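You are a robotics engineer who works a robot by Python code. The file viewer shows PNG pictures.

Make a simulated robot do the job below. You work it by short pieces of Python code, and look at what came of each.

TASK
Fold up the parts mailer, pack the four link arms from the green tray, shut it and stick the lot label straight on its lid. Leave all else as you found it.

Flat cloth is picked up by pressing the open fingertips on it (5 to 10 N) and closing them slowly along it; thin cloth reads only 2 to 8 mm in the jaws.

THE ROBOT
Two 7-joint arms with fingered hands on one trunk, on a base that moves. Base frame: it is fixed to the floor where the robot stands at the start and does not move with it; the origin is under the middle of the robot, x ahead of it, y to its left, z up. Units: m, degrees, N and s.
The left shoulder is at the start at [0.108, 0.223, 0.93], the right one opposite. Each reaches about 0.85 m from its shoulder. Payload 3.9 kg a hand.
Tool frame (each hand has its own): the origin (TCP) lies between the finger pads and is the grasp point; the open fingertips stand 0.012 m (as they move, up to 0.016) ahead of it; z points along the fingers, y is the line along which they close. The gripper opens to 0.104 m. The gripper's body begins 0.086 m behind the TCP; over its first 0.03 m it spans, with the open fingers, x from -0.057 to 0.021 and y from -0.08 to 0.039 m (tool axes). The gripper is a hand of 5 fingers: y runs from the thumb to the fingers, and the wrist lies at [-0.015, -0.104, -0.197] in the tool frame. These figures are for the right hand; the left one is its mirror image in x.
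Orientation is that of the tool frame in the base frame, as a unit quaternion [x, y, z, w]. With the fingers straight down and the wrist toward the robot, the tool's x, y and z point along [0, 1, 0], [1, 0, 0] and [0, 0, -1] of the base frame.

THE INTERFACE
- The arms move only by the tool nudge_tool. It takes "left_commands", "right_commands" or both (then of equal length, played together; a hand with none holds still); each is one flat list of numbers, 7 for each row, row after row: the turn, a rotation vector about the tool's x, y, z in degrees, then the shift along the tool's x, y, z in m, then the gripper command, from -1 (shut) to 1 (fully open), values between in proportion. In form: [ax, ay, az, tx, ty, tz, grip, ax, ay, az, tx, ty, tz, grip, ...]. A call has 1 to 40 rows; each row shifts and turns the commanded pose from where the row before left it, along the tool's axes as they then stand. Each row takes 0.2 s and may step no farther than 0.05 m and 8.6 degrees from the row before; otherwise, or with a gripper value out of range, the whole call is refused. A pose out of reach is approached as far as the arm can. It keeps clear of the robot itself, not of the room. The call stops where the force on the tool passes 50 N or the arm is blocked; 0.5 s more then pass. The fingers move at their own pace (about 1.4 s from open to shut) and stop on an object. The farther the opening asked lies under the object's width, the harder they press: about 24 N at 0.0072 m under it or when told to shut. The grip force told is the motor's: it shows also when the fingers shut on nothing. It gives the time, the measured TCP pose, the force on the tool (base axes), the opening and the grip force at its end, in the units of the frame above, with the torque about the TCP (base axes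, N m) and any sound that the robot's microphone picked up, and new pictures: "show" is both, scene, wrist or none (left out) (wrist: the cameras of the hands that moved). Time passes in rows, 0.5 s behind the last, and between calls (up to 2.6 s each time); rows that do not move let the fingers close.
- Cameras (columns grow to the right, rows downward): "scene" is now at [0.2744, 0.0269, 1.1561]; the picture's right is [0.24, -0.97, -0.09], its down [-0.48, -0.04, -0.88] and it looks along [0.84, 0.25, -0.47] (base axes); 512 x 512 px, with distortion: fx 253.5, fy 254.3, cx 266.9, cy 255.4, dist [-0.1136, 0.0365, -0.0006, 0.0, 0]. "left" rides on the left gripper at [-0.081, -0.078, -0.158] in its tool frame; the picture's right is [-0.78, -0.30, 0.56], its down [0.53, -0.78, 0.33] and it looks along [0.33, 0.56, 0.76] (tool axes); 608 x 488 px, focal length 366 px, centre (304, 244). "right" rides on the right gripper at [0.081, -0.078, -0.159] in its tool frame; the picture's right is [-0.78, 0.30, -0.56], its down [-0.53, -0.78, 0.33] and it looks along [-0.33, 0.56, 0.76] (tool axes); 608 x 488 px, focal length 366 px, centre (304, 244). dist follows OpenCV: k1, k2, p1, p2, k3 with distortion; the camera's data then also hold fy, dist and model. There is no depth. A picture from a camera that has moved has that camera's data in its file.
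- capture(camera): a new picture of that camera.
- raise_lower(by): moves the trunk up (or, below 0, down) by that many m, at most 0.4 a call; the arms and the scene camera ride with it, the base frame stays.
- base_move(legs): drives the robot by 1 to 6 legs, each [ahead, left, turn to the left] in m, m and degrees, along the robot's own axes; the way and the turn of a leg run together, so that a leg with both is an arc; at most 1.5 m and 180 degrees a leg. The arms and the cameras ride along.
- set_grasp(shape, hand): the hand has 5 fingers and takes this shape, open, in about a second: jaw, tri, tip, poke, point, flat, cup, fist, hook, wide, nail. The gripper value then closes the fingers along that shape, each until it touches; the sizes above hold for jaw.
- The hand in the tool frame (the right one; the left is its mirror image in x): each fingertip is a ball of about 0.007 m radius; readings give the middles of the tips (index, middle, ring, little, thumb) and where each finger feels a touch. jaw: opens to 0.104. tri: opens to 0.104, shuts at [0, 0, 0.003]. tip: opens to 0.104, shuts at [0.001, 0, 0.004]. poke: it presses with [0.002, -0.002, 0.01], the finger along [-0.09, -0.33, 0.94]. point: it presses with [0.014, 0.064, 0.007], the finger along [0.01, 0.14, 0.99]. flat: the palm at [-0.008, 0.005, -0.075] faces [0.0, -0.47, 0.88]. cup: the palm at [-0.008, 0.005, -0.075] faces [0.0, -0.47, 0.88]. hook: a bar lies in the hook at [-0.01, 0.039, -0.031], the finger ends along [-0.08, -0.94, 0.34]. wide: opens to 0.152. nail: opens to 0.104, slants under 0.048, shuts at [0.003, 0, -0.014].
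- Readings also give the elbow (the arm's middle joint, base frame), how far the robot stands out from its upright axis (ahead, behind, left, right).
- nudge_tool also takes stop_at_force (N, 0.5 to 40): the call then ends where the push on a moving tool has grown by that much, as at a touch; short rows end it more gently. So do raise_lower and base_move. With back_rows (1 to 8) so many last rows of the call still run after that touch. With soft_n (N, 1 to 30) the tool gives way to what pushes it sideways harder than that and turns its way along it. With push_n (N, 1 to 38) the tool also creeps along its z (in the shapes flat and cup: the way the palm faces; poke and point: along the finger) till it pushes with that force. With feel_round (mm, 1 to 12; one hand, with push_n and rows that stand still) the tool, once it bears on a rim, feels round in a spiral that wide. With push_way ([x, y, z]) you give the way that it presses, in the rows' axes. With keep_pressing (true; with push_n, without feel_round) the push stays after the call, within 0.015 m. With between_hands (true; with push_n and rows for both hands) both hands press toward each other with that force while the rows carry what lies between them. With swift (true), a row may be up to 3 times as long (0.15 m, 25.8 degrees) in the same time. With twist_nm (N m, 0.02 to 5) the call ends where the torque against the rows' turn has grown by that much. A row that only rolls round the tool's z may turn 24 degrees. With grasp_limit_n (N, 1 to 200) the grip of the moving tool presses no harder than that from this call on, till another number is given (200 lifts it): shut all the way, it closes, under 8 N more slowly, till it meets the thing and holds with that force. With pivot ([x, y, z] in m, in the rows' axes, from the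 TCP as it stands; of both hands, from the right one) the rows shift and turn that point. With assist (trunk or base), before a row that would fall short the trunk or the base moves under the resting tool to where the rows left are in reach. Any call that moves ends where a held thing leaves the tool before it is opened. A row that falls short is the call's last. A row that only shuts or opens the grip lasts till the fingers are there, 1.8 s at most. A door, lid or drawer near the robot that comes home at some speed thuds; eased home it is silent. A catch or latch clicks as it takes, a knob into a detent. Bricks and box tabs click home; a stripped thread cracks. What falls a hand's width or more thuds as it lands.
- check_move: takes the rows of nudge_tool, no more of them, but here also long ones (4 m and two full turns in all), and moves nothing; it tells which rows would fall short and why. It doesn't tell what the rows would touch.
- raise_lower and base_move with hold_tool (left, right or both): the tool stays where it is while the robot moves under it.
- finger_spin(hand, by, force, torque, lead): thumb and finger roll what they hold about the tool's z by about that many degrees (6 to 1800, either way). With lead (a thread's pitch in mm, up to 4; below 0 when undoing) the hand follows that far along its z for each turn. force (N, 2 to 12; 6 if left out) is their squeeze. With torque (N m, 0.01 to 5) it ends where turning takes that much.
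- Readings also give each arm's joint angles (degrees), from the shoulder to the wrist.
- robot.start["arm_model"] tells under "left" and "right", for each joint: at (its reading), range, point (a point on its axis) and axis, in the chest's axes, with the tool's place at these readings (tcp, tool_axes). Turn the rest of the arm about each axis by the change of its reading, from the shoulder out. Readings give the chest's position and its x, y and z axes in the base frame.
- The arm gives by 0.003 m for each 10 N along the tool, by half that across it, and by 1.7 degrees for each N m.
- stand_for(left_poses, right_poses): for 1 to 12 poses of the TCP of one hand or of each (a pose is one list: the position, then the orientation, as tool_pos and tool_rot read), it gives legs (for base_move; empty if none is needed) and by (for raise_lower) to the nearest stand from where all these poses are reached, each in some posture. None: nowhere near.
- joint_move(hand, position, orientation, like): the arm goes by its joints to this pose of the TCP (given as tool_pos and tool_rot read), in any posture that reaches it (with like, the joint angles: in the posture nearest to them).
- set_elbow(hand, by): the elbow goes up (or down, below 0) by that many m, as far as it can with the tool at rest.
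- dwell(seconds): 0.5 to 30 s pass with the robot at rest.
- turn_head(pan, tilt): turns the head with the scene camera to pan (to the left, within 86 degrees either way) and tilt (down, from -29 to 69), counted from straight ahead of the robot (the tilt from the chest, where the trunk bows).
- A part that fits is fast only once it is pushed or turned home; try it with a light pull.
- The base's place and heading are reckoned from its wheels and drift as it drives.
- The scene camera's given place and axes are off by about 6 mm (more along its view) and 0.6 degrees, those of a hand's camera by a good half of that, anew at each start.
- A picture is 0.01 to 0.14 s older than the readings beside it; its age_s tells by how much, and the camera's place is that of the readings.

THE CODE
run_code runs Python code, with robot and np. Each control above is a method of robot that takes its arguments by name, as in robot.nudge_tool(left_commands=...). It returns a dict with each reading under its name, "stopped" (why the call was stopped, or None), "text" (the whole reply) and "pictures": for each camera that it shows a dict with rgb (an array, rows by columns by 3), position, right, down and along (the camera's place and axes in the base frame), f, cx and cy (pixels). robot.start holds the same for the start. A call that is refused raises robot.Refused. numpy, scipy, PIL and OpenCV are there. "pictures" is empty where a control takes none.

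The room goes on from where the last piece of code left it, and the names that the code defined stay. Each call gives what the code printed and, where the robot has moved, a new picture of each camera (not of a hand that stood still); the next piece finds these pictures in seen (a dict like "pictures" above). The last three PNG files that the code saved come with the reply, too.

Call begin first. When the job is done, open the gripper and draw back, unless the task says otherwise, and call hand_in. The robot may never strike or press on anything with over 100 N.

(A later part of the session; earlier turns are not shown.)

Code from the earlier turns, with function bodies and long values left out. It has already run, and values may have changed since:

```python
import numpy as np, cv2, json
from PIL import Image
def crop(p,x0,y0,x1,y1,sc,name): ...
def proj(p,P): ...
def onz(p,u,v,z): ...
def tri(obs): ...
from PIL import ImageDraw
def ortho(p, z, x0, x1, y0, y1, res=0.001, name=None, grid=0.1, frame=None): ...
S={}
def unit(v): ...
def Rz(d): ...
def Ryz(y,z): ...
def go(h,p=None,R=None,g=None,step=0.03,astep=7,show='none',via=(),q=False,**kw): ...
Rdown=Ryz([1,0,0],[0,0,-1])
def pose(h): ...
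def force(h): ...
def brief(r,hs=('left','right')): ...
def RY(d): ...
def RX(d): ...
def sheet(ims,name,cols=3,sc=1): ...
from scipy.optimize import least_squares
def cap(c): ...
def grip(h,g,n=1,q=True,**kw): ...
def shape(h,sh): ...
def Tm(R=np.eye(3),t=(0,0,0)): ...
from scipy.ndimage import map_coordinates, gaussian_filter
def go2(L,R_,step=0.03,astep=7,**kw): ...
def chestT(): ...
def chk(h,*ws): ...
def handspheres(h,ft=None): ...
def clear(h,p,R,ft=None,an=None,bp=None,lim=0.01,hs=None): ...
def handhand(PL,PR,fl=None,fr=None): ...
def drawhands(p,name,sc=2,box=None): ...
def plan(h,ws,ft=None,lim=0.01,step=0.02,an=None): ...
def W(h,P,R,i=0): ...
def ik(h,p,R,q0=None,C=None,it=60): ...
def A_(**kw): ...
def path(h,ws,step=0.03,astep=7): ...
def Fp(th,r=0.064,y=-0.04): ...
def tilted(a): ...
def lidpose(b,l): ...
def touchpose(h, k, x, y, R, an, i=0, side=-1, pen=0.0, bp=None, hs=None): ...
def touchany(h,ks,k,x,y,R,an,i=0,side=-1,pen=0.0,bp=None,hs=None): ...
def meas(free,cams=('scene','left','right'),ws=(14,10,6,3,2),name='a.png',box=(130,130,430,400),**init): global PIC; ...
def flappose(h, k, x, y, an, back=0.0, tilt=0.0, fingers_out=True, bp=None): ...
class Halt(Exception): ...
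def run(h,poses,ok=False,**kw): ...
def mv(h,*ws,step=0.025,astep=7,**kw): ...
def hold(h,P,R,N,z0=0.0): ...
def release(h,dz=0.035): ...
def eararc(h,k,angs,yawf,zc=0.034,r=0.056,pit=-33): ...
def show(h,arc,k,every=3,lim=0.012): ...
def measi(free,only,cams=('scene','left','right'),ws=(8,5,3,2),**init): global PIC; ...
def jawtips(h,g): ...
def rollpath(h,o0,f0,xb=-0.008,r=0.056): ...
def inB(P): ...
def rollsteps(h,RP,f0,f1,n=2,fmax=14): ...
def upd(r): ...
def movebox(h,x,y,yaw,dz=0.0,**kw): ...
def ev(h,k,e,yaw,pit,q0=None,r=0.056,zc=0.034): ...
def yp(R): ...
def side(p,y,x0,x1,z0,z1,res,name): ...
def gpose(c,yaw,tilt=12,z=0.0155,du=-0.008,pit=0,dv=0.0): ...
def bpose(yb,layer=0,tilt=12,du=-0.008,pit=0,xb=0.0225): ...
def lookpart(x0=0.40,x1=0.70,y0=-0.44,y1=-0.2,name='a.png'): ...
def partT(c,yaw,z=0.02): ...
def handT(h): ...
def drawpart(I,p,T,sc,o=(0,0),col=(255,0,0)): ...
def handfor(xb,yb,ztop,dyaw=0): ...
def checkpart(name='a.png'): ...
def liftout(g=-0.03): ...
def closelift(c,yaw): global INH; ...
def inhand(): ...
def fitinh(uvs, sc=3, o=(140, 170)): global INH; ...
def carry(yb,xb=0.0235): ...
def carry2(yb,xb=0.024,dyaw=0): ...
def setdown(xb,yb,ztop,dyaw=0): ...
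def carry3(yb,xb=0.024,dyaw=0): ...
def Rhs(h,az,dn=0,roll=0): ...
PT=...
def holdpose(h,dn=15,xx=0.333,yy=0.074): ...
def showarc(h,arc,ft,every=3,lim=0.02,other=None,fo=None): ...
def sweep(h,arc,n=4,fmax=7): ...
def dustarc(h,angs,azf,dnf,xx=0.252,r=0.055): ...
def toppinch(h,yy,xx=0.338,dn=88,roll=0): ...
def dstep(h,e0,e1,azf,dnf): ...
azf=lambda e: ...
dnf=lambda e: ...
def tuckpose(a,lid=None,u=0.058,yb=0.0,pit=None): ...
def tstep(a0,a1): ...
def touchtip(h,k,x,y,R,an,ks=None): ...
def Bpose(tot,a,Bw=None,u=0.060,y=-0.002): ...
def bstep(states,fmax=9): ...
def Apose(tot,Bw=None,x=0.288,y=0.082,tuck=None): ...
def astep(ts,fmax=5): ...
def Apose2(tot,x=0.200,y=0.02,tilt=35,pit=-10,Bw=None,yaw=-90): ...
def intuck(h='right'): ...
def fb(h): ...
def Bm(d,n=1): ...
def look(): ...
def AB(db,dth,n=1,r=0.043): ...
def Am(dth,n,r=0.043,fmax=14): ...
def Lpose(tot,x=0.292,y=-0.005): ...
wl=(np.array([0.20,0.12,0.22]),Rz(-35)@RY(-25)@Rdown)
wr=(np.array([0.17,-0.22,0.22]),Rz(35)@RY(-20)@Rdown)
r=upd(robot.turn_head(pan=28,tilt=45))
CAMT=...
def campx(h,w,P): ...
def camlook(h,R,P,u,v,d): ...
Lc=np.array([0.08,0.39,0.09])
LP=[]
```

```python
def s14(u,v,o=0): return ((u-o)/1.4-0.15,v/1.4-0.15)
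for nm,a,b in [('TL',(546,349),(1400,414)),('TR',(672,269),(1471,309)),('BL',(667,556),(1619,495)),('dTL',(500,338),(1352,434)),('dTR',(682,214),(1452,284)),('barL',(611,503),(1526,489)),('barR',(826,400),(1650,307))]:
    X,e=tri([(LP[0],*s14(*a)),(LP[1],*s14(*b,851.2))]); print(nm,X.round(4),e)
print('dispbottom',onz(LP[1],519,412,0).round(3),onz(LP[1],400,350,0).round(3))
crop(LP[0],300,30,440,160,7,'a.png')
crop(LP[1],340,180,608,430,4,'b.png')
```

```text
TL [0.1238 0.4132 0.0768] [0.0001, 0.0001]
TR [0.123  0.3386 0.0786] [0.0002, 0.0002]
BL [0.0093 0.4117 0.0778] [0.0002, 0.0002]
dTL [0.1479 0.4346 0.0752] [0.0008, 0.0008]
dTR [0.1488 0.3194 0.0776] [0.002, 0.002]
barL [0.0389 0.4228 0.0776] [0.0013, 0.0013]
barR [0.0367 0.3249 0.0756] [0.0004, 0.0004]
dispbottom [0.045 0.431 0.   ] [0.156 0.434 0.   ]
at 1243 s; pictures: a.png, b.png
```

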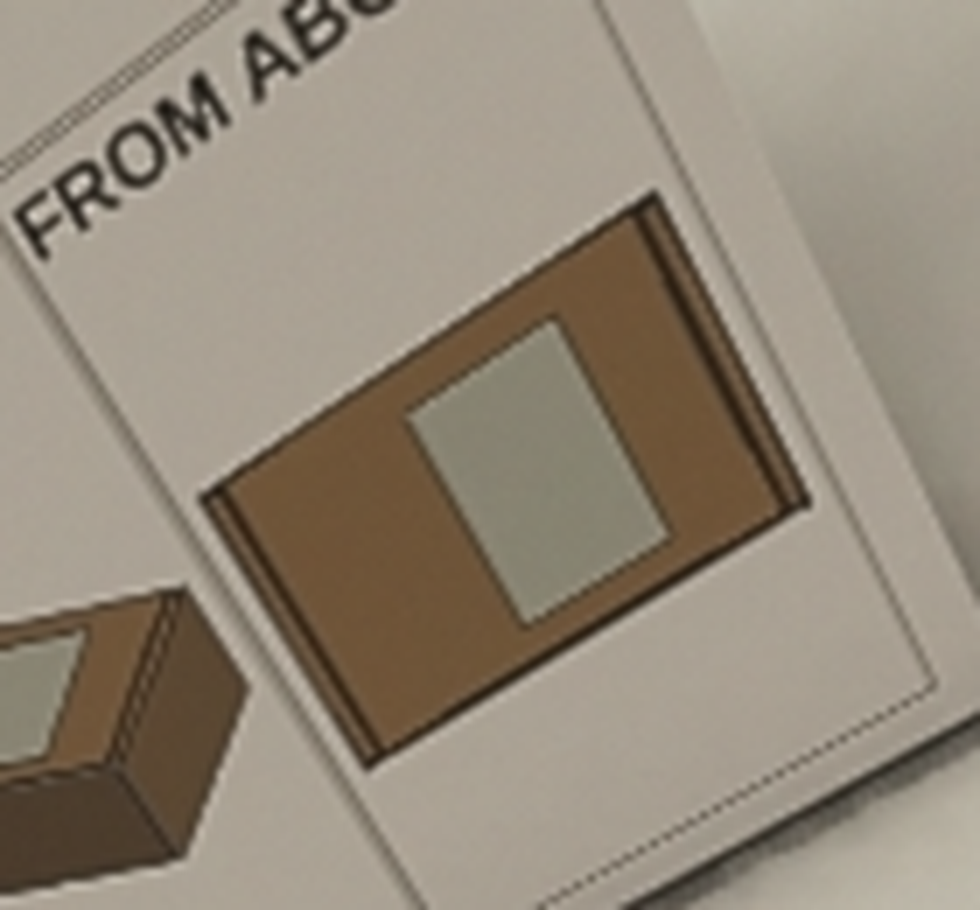

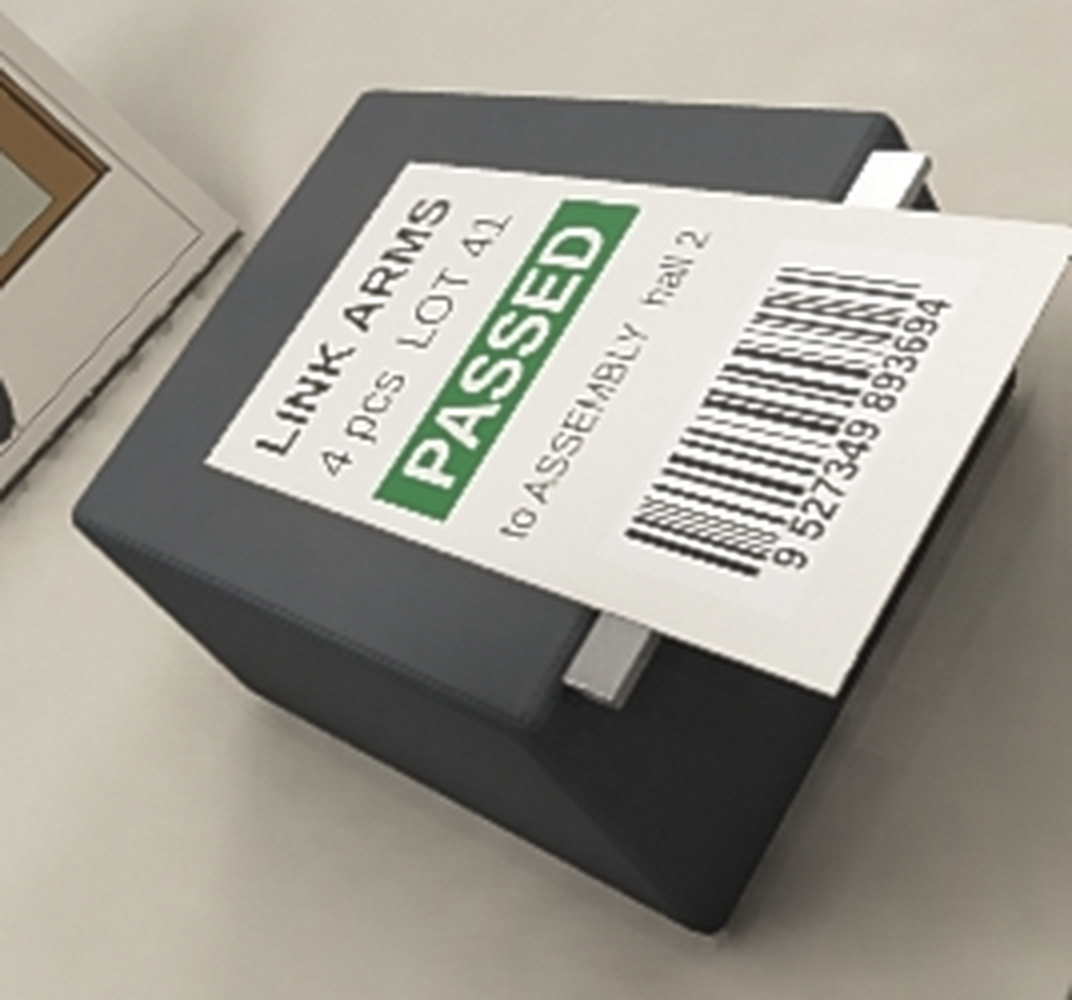

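```python
Hc=cv2.getPerspectiveTransform(np.float32([(199,495),(657,189),(811,503),(368,772)]),np.float32([(0.0785,0.1175),(0.0785,-0.1175),(-0.0785,-0.1175),(-0.0785,0.1175)]))
Lq=cv2.perspectiveTransform(np.float32([[(405,415),(555,313),(672,540),(526,631)]]),Hc)[0]; print(Lq.round(4),Lq.mean(0))
C,rr,Nm=handspheres('left',jawtips('left',-1))
for c,r_,n in zip(C,rr,Nm): print(n,c.round(3),r_,end=' | ')
print()
RP=Ryz([0,0,1],[1,0,0])
wp=(np.array([0.017,0.374,0.078]),RP)
q,e,a_,pts=ik('left',*wp,it=200); print(q.round(),e,a_,pts.round(3))
chk('left',(np.array([-0.05,0.40,0.2]),Rz(-10)@RY(-45)@Rdown),(np.array([-0.06,0.374,0.09]),RP),wp)
```

```text
[[ 0.057   0.0198]
 [ 0.0582 -0.0573]
 [-0.0589 -0.0568]
 [-0.0595  0.0199]] [-0.0008 -0.0186]
ind1 [-0.008  0.027 -0.076] 0.01 | ind1 [-0.008  0.028 -0.07 ] 0.0099375 | ind1 [-0.008  0.028 -0.065] 0.009875 | ind1 [-0.007  0.029 -0.059] 0.0098125 | ind1 [-0.007  0.03  -0.053] 0.00975 | ind1 [-0.007  0.031 -0.047] 0.0096875 | ind1 [-0.007  0.031 -0.042] 0.009625 | ind1 [-0.007  0.032 -0.036] 0.0095625 | ind1 [-0.007  0.033 -0.03 ] 0.0095 | ind2 [-0.007  0.033 -0.03 ] 0.009 | ind2 [-0.006  0.03  -0.026] 0.008799999999999999 | ind2 [-0.006  0.028 -0.021] 0.0086 | ind2 [-0.006  0.025 -0.016] 0.0084 | ind2 [-0.006  0.023 -0.011] 0.0082 | ind2 [-0.006  0.021 -0.006] 0.008 | ind3 [-0.006  0.021 -0.006] 0.0075 | ind3 [-0.006  0.017 -0.004] 0.007375 | ind3 [-0.006  0.014 -0.001] 0.0072499999999999995 | ind3 [-0.006  0.01   0.001] 0.007125 | ind3 [-0.006  0.007  0.004] 0.007 | palm [-0.001 -0.045 -0.117] 0.017 | palm [-0.001 -0.038 -0.113] 0.016545454545454547 | palm [-0.002 -0.032 -0.11 ] 0.016090909090909093 | palm [-0.003 -0.025 -0.106] 0.015636363636363636 | palm [-0.003 -0.019 -0.102] 0.015181818181818182 | palm [-0.004 -0.012 -0.098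] 0.014727272727272728 | palm [-0.005 -0.006 -0.095] 0.014272727272727274 | palm [-0.005  0.001 -0.091] 0.01381818181818182 | palm [-0.006  0.007 -0.087] 0.013363636363636364 | palm [-0.007  0.014 -0.083] 0.012909090909090908 | palm [-0.007  0.02  -0.08 ] 0.012454545454545454 | palm [-0.008  0.027 -0.076] 0.012 | mid1 [ 0.011  0.03  -0.076] 0.01 | mid1 [ 0.011  0.03  -0.07 ] 0.0099375 | mid1 [ 0.011  0.031 -0.065] 0.009875 | mid1 [ 0.011  0.031 -0.059] 0.0098125 | mid1 [ 0.011  0.032 -0.053] 0.00975 | mid1 [ 0.011  0.032 -0.047] 0.0096875 | mid1 [ 0.011  0.032 -0.042] 0.009625 | mid1 [ 0.011  0.033 -0.036] 0.0095625 | mid1 [ 0.011  0.033 -0.03 ] 0.0095 | mid2 [ 0.011  0.033 -0.03 ] 0.009 | mid2 [ 0.011  0.031 -0.025] 0.008799999999999999 | mid2 [ 0.011  0.028 -0.021] 0.0086 | mid2 [ 0.011  0.026 -0.016] 0.0084 | mid2 [ 0.011  0.023 -0.011] 0.0082 | mid2 [ 0.011  0.021 -0.006] 0.008 | mid3 [ 0.011  0.021 -0.006] 0.0075 | mid3 [ 0.011  0.017 -0.004] 0.007375 | mid3 [ 0.011  0.014 -0.001] 0.0072499999999999995 | mid3 [0.011 0.01  0.001] 0.007125 | mid3 [0.011 0.007 0.004] 0.007 | palm [ 0.011 -0.045 -0.117] 0.017 | palm [ 0.011 -0.038 -0.113] 0.016545454545454547 | palm [ 0.011 -0.031 -0.11 ] 0.016090909090909093 | palm [ 0.011 -0.025 -0.106] 0.015636363636363636 | palm [ 0.011 -0.018 -0.102] 0.015181818181818182 | palm [ 0.011 -0.011 -0.098] 0.014727272727272728 | palm [ 0.011 -0.004 -0.095] 0.014272727272727274 | palm [ 0.011  0.003 -0.091] 0.01381818181818182 | palm [ 0.011  0.01  -0.087] 0.013363636363636364 | palm [ 0.011  0.016 -0.083] 0.012909090909090908 | palm [ 0.011  0.023 -0.08 ] 0.012454545454545454 | palm [ 0.011  0.03  -0.076] 0.012 | ring1 [ 0.028  0.023 -0.078] 0.01 | ring1 [ 0.028  0.024 -0.072] 0.0099375 | ring1 [ 0.028  0.026 -0.067] 0.009875 | ring1 [ 0.028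  0.027 -0.061] 0.0098125 | ring1 [ 0.028  0.029 -0.056] 0.00975 | ring1 [ 0.028  0.03  -0.05 ] 0.0096875 | ring1 [ 0.027  0.031 -0.045] 0.009625 | ring1 [ 0.027  0.033 -0.039] 0.0095625 | ring1 [ 0.027  0.034 -0.033] 0.0095 | ring2 [ 0.027  0.034 -0.033] 0.009 | ring2 [ 0.027  0.032 -0.029] 0.008799999999999999 | ring2 [ 0.027  0.029 -0.024] 0.0086 | ring2 [ 0.027  0.027 -0.019] 0.0084 | ring2 [ 0.027  0.025 -0.014] 0.0082 | ring2 [ 0.027  0.022 -0.009] 0.008 | ring3 [ 0.027  0.022 -0.009] 0.0075 | ring3 [ 0.027  0.019 -0.007] 0.007375 | ring3 [ 0.027  0.015 -0.005] 0.0072499999999999995 | ring3 [ 0.027  0.012 -0.002] 0.007125 | ring3 [0.027 0.008 0.   ] 0.007 | palm [ 0.021 -0.045 -0.117] 0.017 | palm [ 0.022 -0.038 -0.113] 0.0165 | palm [ 0.022 -0.031 -0.109] 0.016 | palm [ 0.023 -0.025 -0.105] 0.0155 | palm [ 0.024 -0.018 -0.101] 0.015000000000000001 | palm [ 0.024 -0.011 -0.098] 0.0145 | palm [ 0.025 -0.004 -0.094] 0.014 | palm [ 0.026  0.003 -0.09 ] 0.0135 | palm [ 0.027  0.009 -0.086] 0.013000000000000001 | palm [ 0.027  0.016 -0.082] 0.0125 | palm [ 0.028  0.023 -0.078] 0.012 | lit1 [ 0.045  0.012 -0.083] 0.01 | lit1 [ 0.045  0.015 -0.077] 0.009928571428571429 | lit1 [ 0.044  0.018 -0.072] 0.009857142857142858 | lit1 [ 0.044  0.021 -0.066] 0.009785714285714286 | lit1 [ 0.044  0.024 -0.061] 0.009714285714285713 | lit1 [ 0.043  0.026 -0.055] 0.009642857142857142 | lit1 [ 0.043  0.029 -0.05 ] 0.009571428571428571 | lit1 [ 0.043  0.032 -0.044] 0.0095 | lit2 [ 0.043  0.032 -0.044] 0.009 | lit2 [ 0.043  0.03  -0.039] 0.008799999999999999 | lit2 [ 0.042  0.029 -0.035] 0.0086 | lit2 [ 0.042  0.027 -0.03 ] 0.0084 | lit2 [ 0.042  0.025 -0.025] 0.0082 | lit2 [ 0.042  0.024 -0.02 ] 0.008 | lit3 [ 0.042  0.024 -0.02 ] 0.0075 | lit3 [ 0.042  0.019 -0.018] 0.007333333333333333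 | lit3 [ 0.042  0.015 -0.015] 0.007166666666666667 | lit3 [ 0.042  0.01  -0.012] 0.007 | palm [ 0.031 -0.045 -0.117] 0.017 | palm [ 0.033 -0.039 -0.113] 0.016444444444444446 | palm [ 0.034 -0.032 -0.109] 0.01588888888888889 | palm [ 0.036 -0.026 -0.106] 0.015333333333333334 | palm [ 0.037 -0.02  -0.102] 0.014777777777777779 | palm [ 0.039 -0.013 -0.098] 0.014222222222222223 | palm [ 0.04  -0.007 -0.094] 0.013666666666666667 | palm [ 0.042 -0.001 -0.091] 0.013111111111111112 | palm [ 0.043  0.006 -0.087] 0.012555555555555556 | palm [ 0.045  0.012 -0.083] 0.012 | th1 [-0.014 -0.022 -0.09 ] 0.016 | th1 [-0.013 -0.024 -0.081] 0.0154 | th1 [-0.013 -0.025 -0.073] 0.0148 | th1 [-0.012 -0.027 -0.064] 0.014199999999999999 | th1 [-0.011 -0.028 -0.055] 0.0136 | th1 [-0.011 -0.03  -0.047] 0.013 | th2 [-0.011 -0.03  -0.047] 0.01 | th2 [-0.01  -0.028 -0.041] 0.009833333333333333 | th2 [-0.009 -0.027 -0.035] 0.009666666666666667 | th2 [-0.008 -0.026 -0.03 ] 0.0095 | th2 [-0.007 -0.024 -0.024] 0.009333333333333332 | th2 [-0.006 -0.023 -0.018] 0.009166666666666667 | th2 [-0.005 -0.022 -0.012] 0.009 | th3 [-0.005 -0.022 -0.012] 0.008 | th3 [-0.004 -0.019 -0.009] 0.0078000000000000005 | th3 [-0.003 -0.016 -0.006] 0.0076 | th3 [-0.002 -0.013 -0.003] 0.0074 | th3 [-0.001 -0.011 -0.   ] 0.0072 | th3 [-0.    -0.008  0.003] 0.007 | flange [ 0.015 -0.072 -0.152] 0.034 | flange [ 0.015 -0.09  -0.178] 0.036 | wrist [ 0.045 -0.104 -0.197] 0.048 | wrist [ 0.015 -0.104 -0.197] 0.048 | wrist [-0.015 -0.104 -0.197] 0.048 | cam [-0.084 -0.084 -0.167] 0.026 | cam [-0.085 -0.086 -0.169] 0.026 | cam [-0.08  -0.086 -0.17 ] 0.009 | cam [-0.074 -0.086 -0.17 ] 0.009 | cam [-0.069 -0.086 -0.17 ] 0.009 | cam [-0.063 -0.086 -0.17 ] 0.009 | cam [-0.057 -0.086 -0.17 ] 0.009 | cam [-0.051 -0.086 -0.17 ] 0.009 | cam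 [-0.046 -0.086 -0.17 ] 0.009 | cam [-0.04  -0.085 -0.17 ] 0.009 | cam [-0.034 -0.085 -0.17 ] 0.009 | cam [-0.029 -0.085 -0.17 ] 0.009 | cam [-0.023 -0.085 -0.17 ] 0.009 | cam [-0.017 -0.085 -0.17 ] 0.009 | cam [-0.011 -0.085 -0.17 ] 0.009 | cam [-0.006 -0.085 -0.17 ] 0.009 | cam [-0.    -0.085 -0.17 ] 0.009 | 
[  3.  31. -28.  88.  51.  55. -27.] 3.8335945882608056e-05 0.00310243908739535 [[-0.476  0.258  0.348]
 [-0.476  0.328  0.348]
 [-0.474  0.379  0.264]
 [-0.451  0.49   0.064]
 [-0.365  0.465  0.024]
 [-0.18   0.389 -0.026]
 [-0.136  0.389  0.007]]
every row is in reach
at 1243 s; pictures: scene
```

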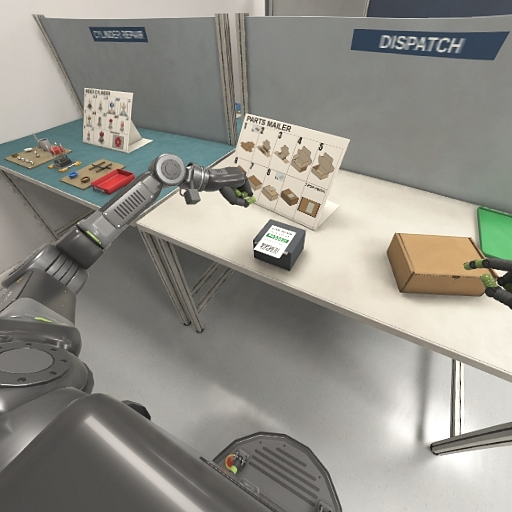

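```python
LT=np.array([-0.001,-0.0186])
ws=[(np.array([-0.03,0.42,0.21]),Rz(-15)@RY(-45)@Rdown),(np.array([-0.07,0.385,0.12]),RY(10)@RP),(np.array([-0.06,0.374,0.080]),RP)]
plan('left',ws,ft=jawtips('left',0),lim=0.04)
mv('left',*ws,step=0.025,q=True)
shape('left','tri'); print(S['left_fingertips'])
for g in (-0.5,-1):
    grip('left',g,2,grasp_limit_n=12); print(g,S['left_gripper_width'],S['left_finger_force'],S['left_fingertips'])
grip('left',-0.5,2); print(S['left_gripper_width'],S['left_fingertips']); brief(S,('left',))
LP.append(cap('left'))
```

```text
[-0.03  0.42  0.21] [-14  64  14 130  33 -27  35] e0.000 {} ('ind2', 'ind3', 425)
[-0.07   0.385  0.12 ] [-22   6   9 117  -4  22  16] e0.000 {} ('ind2', 'ind3', 411)
[-0.06   0.374  0.08 ] [-16   2   8 100  -5  44  12] e0.000 {} ('ind2', 'ind3', 409)
[[-0.0077, 0.0536, 0.005], [0.0093, 0.0511, 0.0056], [0.0252, -0.0079, -0.057], [0.0357, -0.0092, -0.0639], [-0.0024, -0.055, 0.0038]]
-0.5 0.0272 0.0 [[-0.0084, 0.0199, 0.0026], [0.0091, 0.0193, 0.0041], [0.0241, -0.0076, -0.0559], [0.0373, -0.008, -0.0624], [0.0003, -0.0212, 0.0032]]
-1 0.0 12.3 [[-0.0078, 0.0048, 0.0032], [0.009, 0.0025, 0.0029], [0.0237, -0.0073, -0.0589], [0.035, -0.0066, -0.0654], [-0.0005, -0.0018, 0.0017]]
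0.0265 [[-0.0089, 0.0195, 0.0039], [0.0094, 0.0201, 0.0039], [0.025, -0.0078, -0.0553], [0.0368, -0.0075, -0.062], [-0.0005, -0.0208, 0.0033]]
t=1253 stop=None
  l p=[-0.0609  0.3723  0.0816] F=[-0.3 -0.5 -0.2] w=0.0265 ff=0.0 q=[-17, 6, 5, 100, 3, 44, 6]
  | left_mean force: [-0.02, 0.1, -0.03]
  | right_mean force: [-0.15, -0.13, -0.02]
at 1253 s; pictures: scene, left
```

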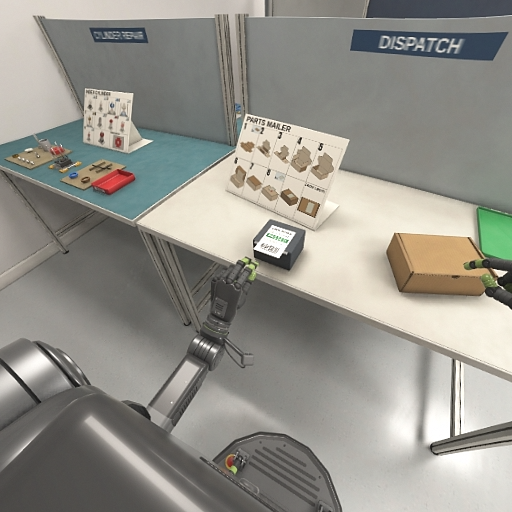

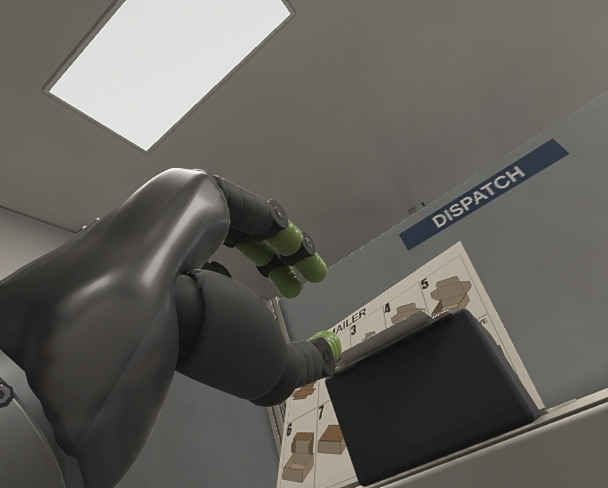

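```python
LW,LL=0.076,0.115
def Tlab(v): return Tm(Rz(v[3])@RY(v[4])@RX(v[5]),v[:3])
def lcorn(T,W_=None,L_=None):
    W_=W_ or LW; L_=L_ or LL
    return np.array([[L_/2,W_/2,0],[L_/2,-W_/2,0],[-L_/2,-W_/2,0],[-L_/2,W_/2,0]])@T[:3,:3].T+T[:3,3]
def lfit(pics,v0,free=(0,1,2,3,4,5),ws=(8,4,2),size=False,skip=None,thr=12,Tpre=None):
    v=np.array(list(v0[:6])+[LW,LL],float); free=list(free)+([6,7] if size else []); sc=np.array([.001]*3+[1]*3+[.001]*2)
    s=np.linspace(0.06,0.94,24)
    def pts(v,i):
        T=Tlab(v) if Tpre is None else Tpre[i]@Tlab(v)
        c=lcorn(T,v[6],v[7]); return np.concatenate([c[j]+s[:,None]*(c[(j+1)%4]-c[j]) for j in range(4)]),np.repeat(np.roll(c,-1,0)-c,len(s),0),T[:3,3]
    for w in ws:
        M=[]
        for i,p in enumerate(pics):
            I=gaussian_filter(p['rgb'].astype('f4'),(0.6,0.6,0)); lum=I.min(2)
            P,D,c0=pts(v,i); uv=proj(p,P); d=proj(p,P+D*0.01)-uv; d/=np.linalg.norm(d,axis=1)[:,None]; nn=np.stack([d[:,1],-d[:,0]],1); nn*=np.sign(((uv-proj(p,c0))*nn).sum(1))[:,None]
            ts=np.arange(-w-1,w+1.01,0.25); idx=[];tg=[]
            for k in range(len(P)):
                if skip and (i,k//len(s)) in skip: continue
                if not(w+2<uv[k,0]<lum.shape[1]-w-2 and w+2<uv[k,1]<lum.shape[0]-w-2): continue
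                Q=uv[k]+ts[:,None]*nn[k]; val=map_coordinates(lum,[Q[:,1],Q[:,0]],order=1); g=val[:-8]-val[8:]; j=g.argmax()
                if g[j]<thr or val[j]<110: continue
                idx.append(k);tg.append(Q[j+4])
            if idx: M.append((i,p,np.array(idx),np.array(tg),nn[idx]))
        v00=v.copy()
        def rs(y):
            u=v.copy();u[free]=y
            return np.concatenate([((proj(p,pts(u,i)[0][idx])-tg)*n).sum(1) for i,p,idx,tg,n in M]+[(y-v00[free])/sc[free]*0.03])
        so=least_squares(rs,v[free],x_scale=sc[free],loss='cauchy',f_scale=max(0.5,w/4)); v[free]=so.x
    print('label',v.round(4),'n',len(so.fun),'med',np.median(np.abs(so.fun)).round(2)); return v
def lover(p,T,box=None,sc=2,col=(255,0,0),T2=None):
    I=Image.fromarray(p['rgb']); box=box or (0,0,I.width,I.height); I=I.crop(box); I=I.resize((int(I.width*sc),int(I.height*sc)),Image.LANCZOS); d=ImageDraw.Draw(I)
    for TT,cc in ((T,col),(T2,(0,0,255))):
        if TT is None: continue
        c=lcorn(TT); Q=np.concatenate([np.linspace(c[j],c[(j+1)%4],6) for j in range(4)]); d.line([tuple(x) for x in (proj(p,Q)+0.5-box[:2])*sc],fill=cc,width=1)
    return I
LV=lfit(LP[:2],[0.066,0.375,0.078,0,0,0],size=True)
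LV=lfit(LP[:2],[0.066,0.375,0.078,0,0,0],free=(0,1,2,3),size=True)
LW,LL=LV[6:]
sheet([lover(LP[2],Tlab(LV),(280,220,560,440),3.5),lover(LP[0],Tlab(LV),(328,180,608,400),3.5)],'a.png',2)
crop(LP[2],300,280,500,400,5,'b.png')
```

```text
label [ 0.0662  0.3751  0.0786  0.884  -0.0145 -0.3819  0.0757  0.1133] n 195 med 0.22
label [0.0662 0.375  0.0786 0.8965 0.     0.     0.0757 0.1133] n 192 med 0.26
at 1253 s; pictures: a.png, b.png
```

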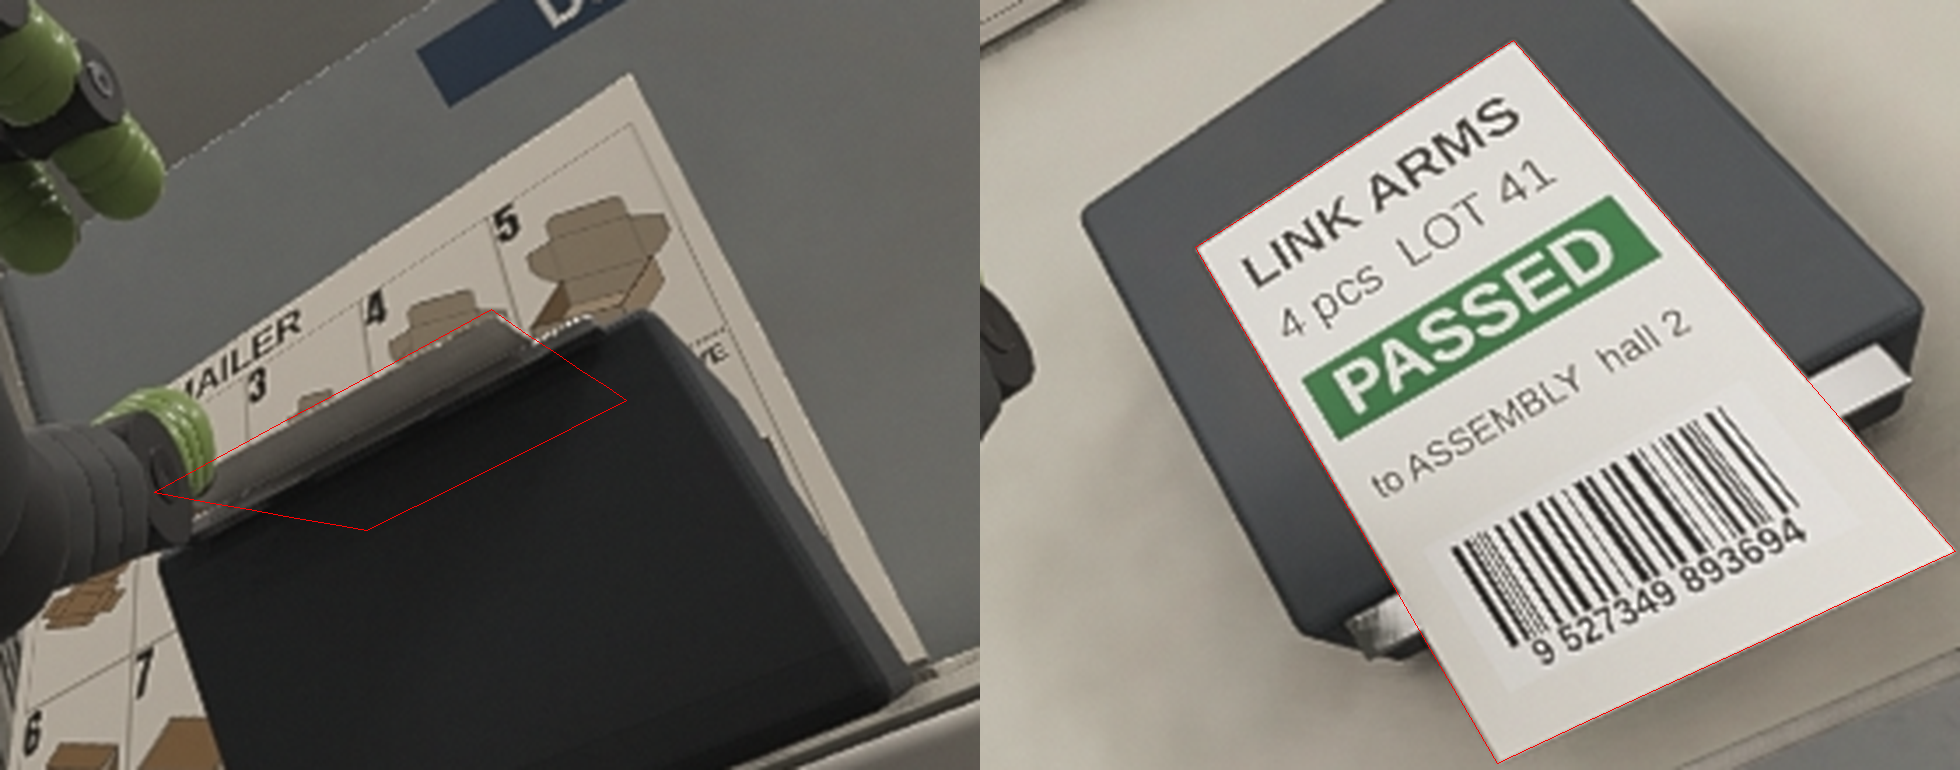

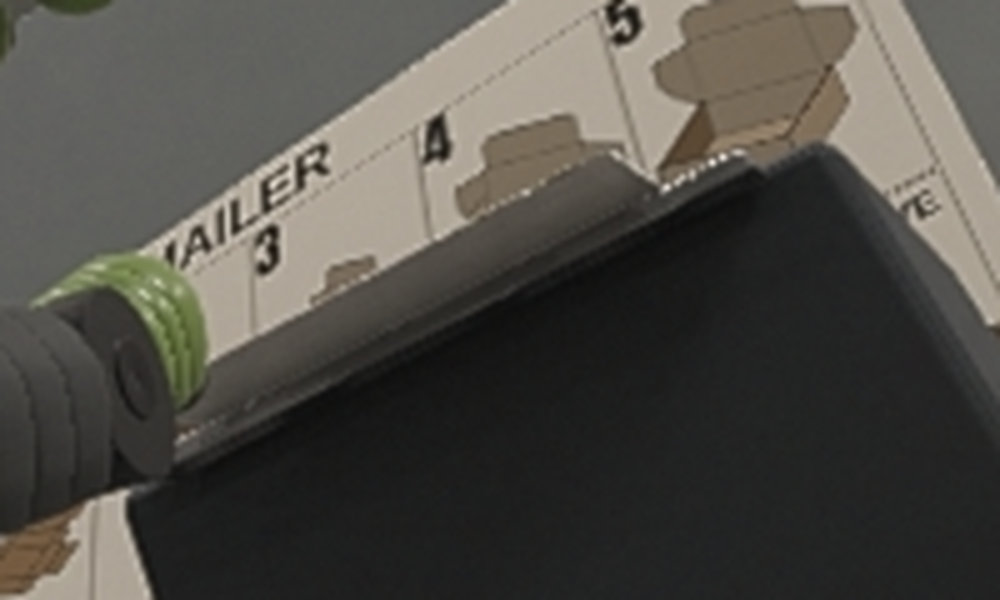

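```python
RG=Rz(0.9)@RY(-2)@RP
pg=np.array([0.0165,0.3742,0.0793])
go('left',pg+[-0.03,0,0],RG,step=0.015,q=True)
r=go('left',pg,RG,step=0.004,stop_at_force=3)
e=pg-pose('left')[0]
if np.linalg.norm(e)>0.001: go('left',pg,RG,step=0.004)
p=cap('left'); s=cap('scene')
sheet([lover(p,Tlab(LV),(200,170,480,420),3.5),lover(s,Tlab(LV),(220,200,332,300),8.75)],'a.png',2)
```

```text
t=1257 stop=None
  l p=[0.0147 0.3753 0.0798] F=[0.  0.6 0.4] w=0.0269 ff=0.0 q=[-3, 9, 0, 87, 10, 46, -1]
   err mm [-1.7681  1.0912  0.5   ] deg 0.3
t=1258 stop=None
  l p=[0.0167 0.3738 0.08  ] F=[ 0.1 -0.  -0.1] w=0.0269 ff=0.0 q=[-3, 9, 0, 87, 10, 46, -1]
   err mm [ 0.1659 -0.3579  0.7   ] deg 0.2
at 1258 s; pictures: scene, left, a.png
```

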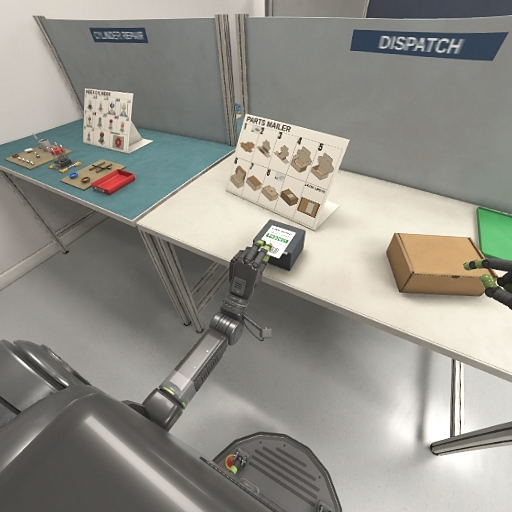

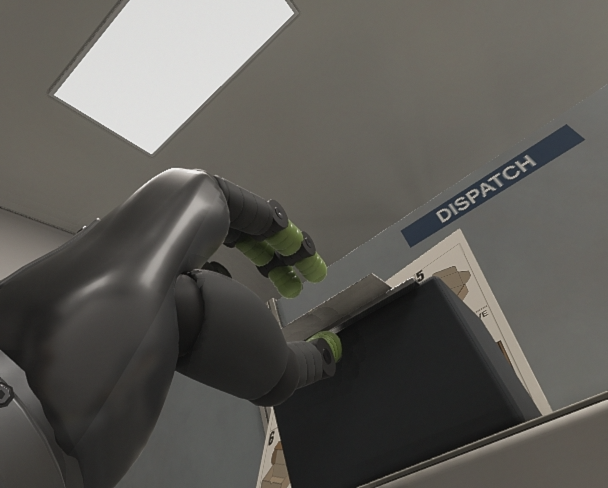

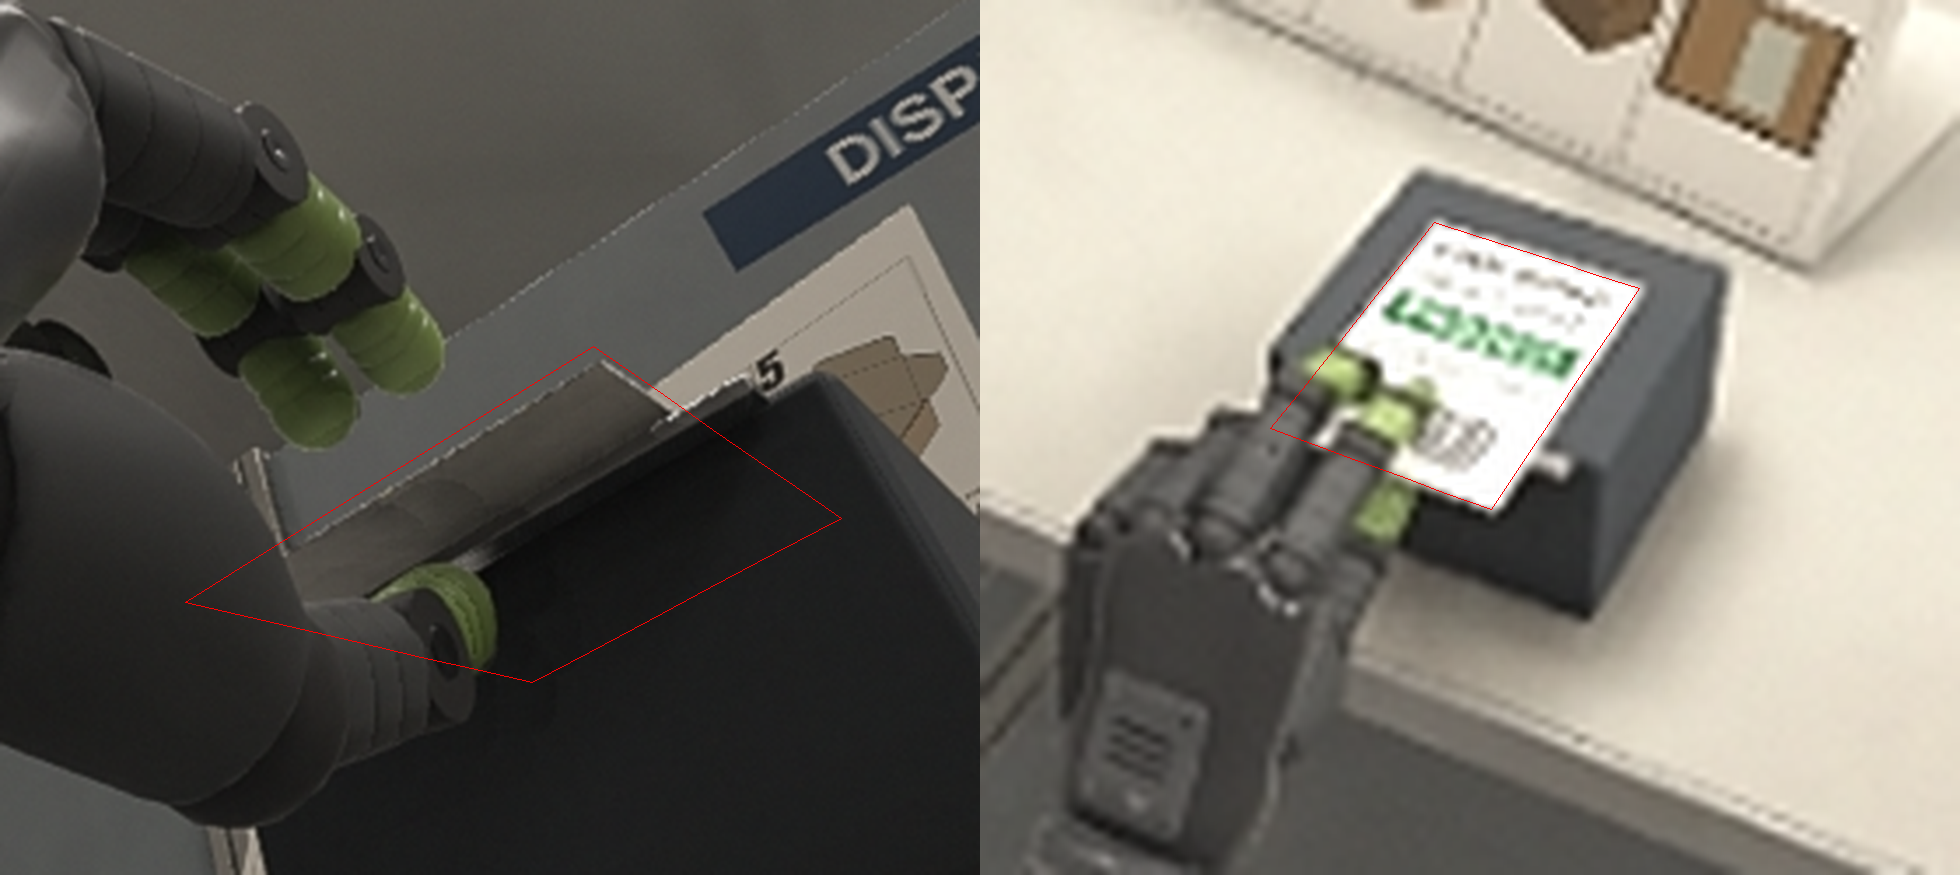

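```python
LP.append(p)
print(tri([(LP[2],421.1,310.1),(LP[3],371.2,272.9),(LP[0],605.9,336.8)]))
print(tri([(LP[2],421.1,310.1),(LP[3],371.2,272.9)]))
print(tri([(LP[3],371.2,272.9),(LP[0],605.9,336.8)]))
P0,R0=pose('left'); print(P0+np.array(S['left_fingertips'])@R0.T)
```

```text
(array([0.0106, 0.3363, 0.0767]), [0.0004, 0.0005, 0.0002])
(array([0.0137, 0.3371, 0.078 ]), [0.0003, 0.0003])
(array([0.0105, 0.3362, 0.0762]), [0.0002, 0.0002])
[[ 0.02    0.3651  0.0997]
 [ 0.0197  0.3834  0.1002]
 [-0.0387  0.398   0.0701]
 [-0.0452  0.4088  0.0702]
 [ 0.0207  0.3733  0.0593]]
at 1258 s; pictures: none, as the robot has not moved
```

```python
go('left',[0.0175,0.3742,0.0778],RG,step=0.002)
grip('left',-0.8,1); print(S['left_gripper_width'],force('left').round(1))
r=grip('left',-1,4,q=False,grasp_limit_n=7)
print(S['left_fingertips'])
p=cap('left'); s=cap('scene'); LV[2]=0.077; LV[0]+=0.001
sheet([lover(p,Tlab(LV),(200,170,480,420),3.5),lover(s,Tlab(LV),(220,200,332,300),8.75)],'a.png',2)
```

```text
t=1259 stop=None
  l p=[0.0166 0.3746 0.0772] F=[-0.4 -0.9 -0.6] w=0.0269 ff=0.0 q=[-2, 9, -1, 86, 10, 46, 0]
   err mm [-0.8791  0.3687 -0.6   ] deg 0.3
0.0106 [-0.1 -0.4 -0.5]
t=1262 stop=None
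  l p=[0.0165 0.3751 0.0772] F=[-0.2 -0.7 -0.3] w=0.0000 ff=6.7 q=[-2, 9, -1, 86, 10, 46, 0]
  | left_mean force: [0.02, 0.09, 0.12]
  | left_touch: [[-0.0078, -0.0007, 0.0029], [0.0097, 0.0004, 0.0027], -, -, [0.0003, 0.0, 0.0029]]
  | right_mean force: [0.12, 0.0, 0.05]
[[-0.0083, 0.0063, 0.0037], [0.009, 0.0053, 0.0044], [0.0248, -0.0075, -0.0623], [0.0359, -0.0084, -0.0683], [-0.0005, -0.0061, 0.0017]]
at 1261 s; pictures: scene, left, a.png
```

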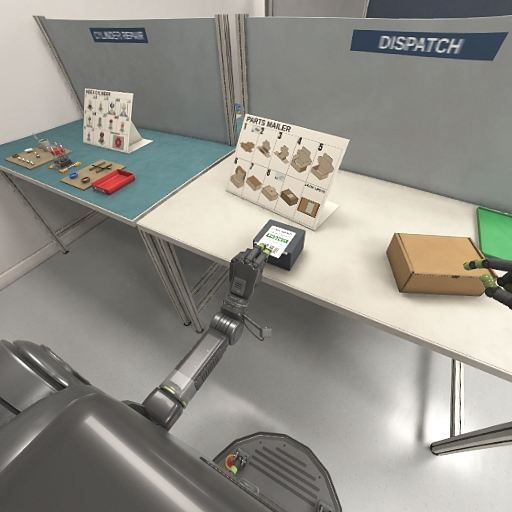

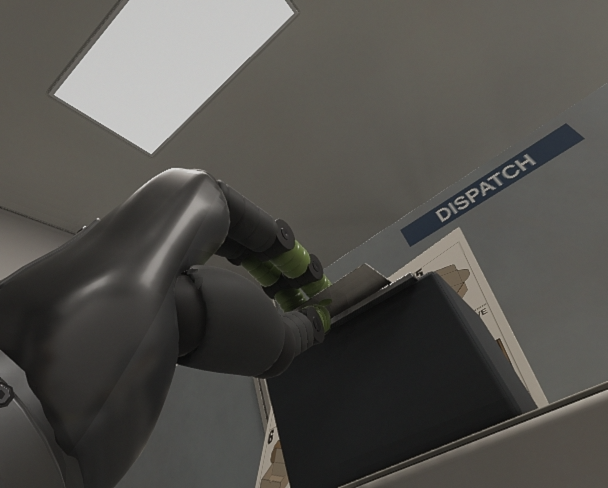

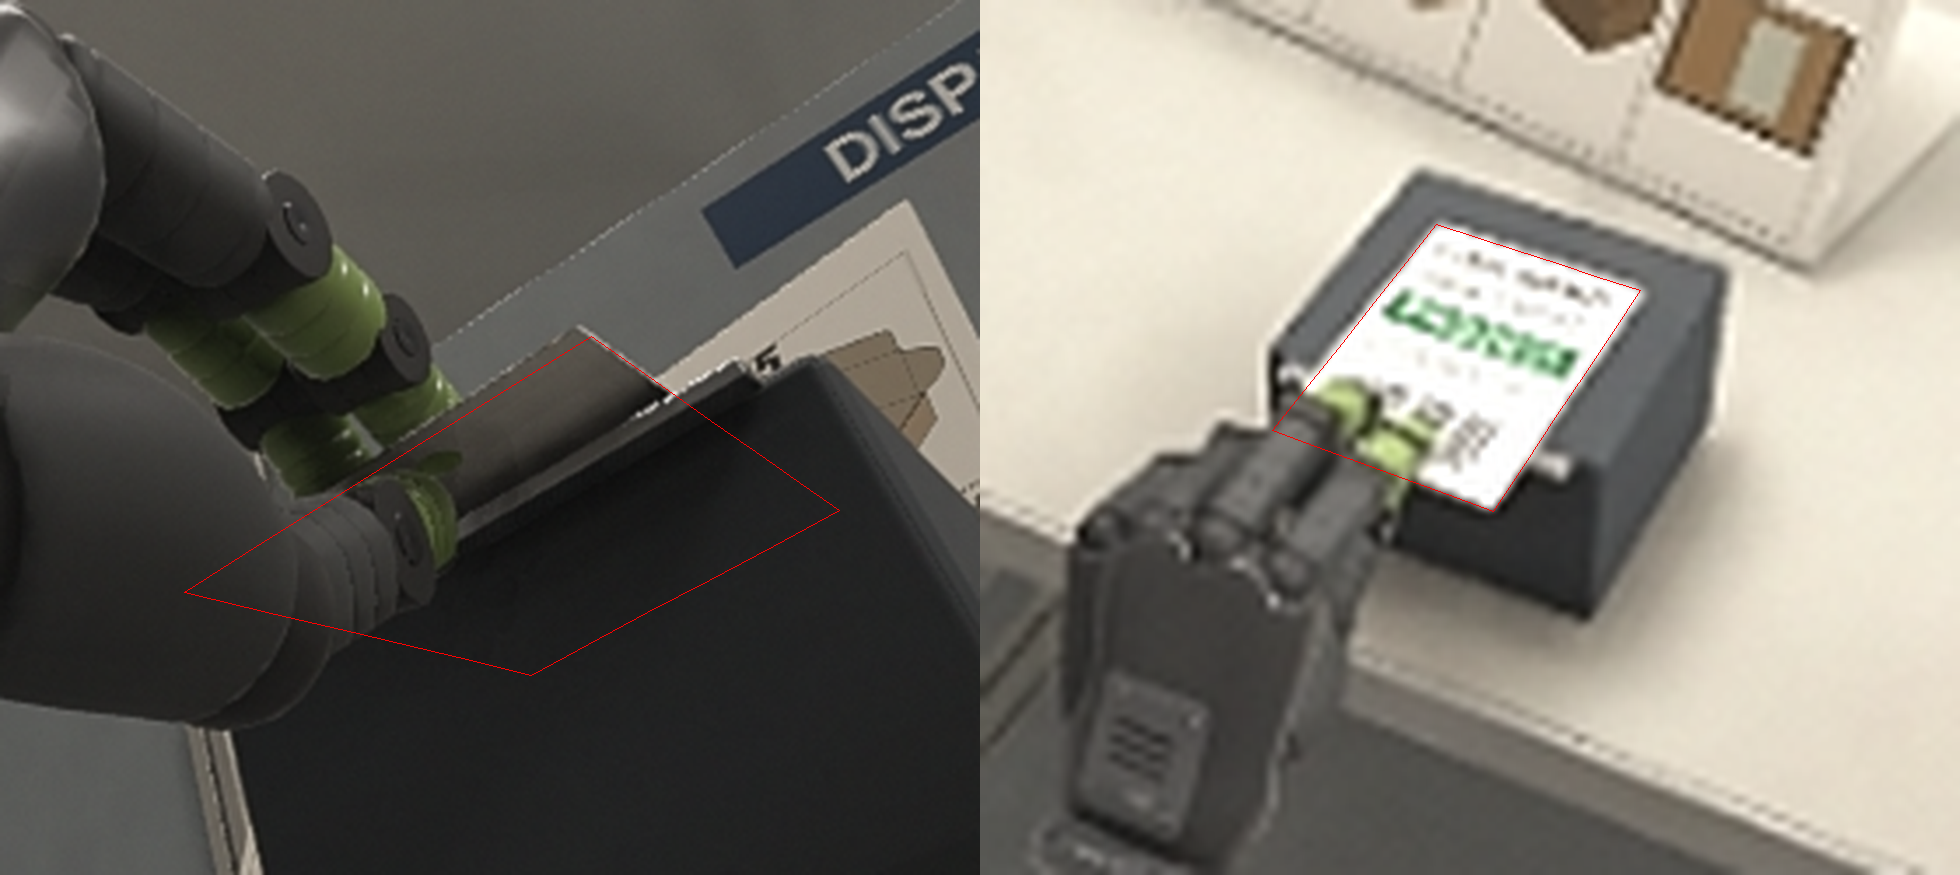

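```python
for i in range(3):
    p0,R0=pose('left'); r=go('left',p0+[0.0003,0,0.005],RG,step=0.002,stop_at_force=4,q=True); print(pose('left')[0],force('left').round(1),r['stopped'],r.get('left_touch'))
    if r['stopped']: break
p=cap('left'); s=cap('scene'); rp=cap('right')
sheet([lover(p,Tlab(LV),(200,170,480,420),3.5),lover(s,Tlab(LV),(220,200,332,300),8.75)],'a.png',2)
```

```text
[0.0165 0.3752 0.0827] [ 0.6  0.4 -0.2] None [[-0.008, -0.0003, 0.0031], [0.0083, 0.0005, 0.0032], None, None, [-0.0005, -0.0008, 0.0033]]
[0.0169 0.3746 0.0884] [-0.4 -0.4 -0.7] None [[-0.0088, 0.0, 0.0041], [0.0095, 0.0002, 0.0033], None, None, [-0.0005, 0.0003, 0.0026]]
[0.0185 0.3747 0.0926] [ 0.4  0.  -0.7] None [[-0.0088, 0.0006, 0.0043], [0.0084, 0.0005, 0.003], None, None, [0.0003, 0.0002, 0.0028]]
at 1264 s; pictures: scene, left, a.png
```

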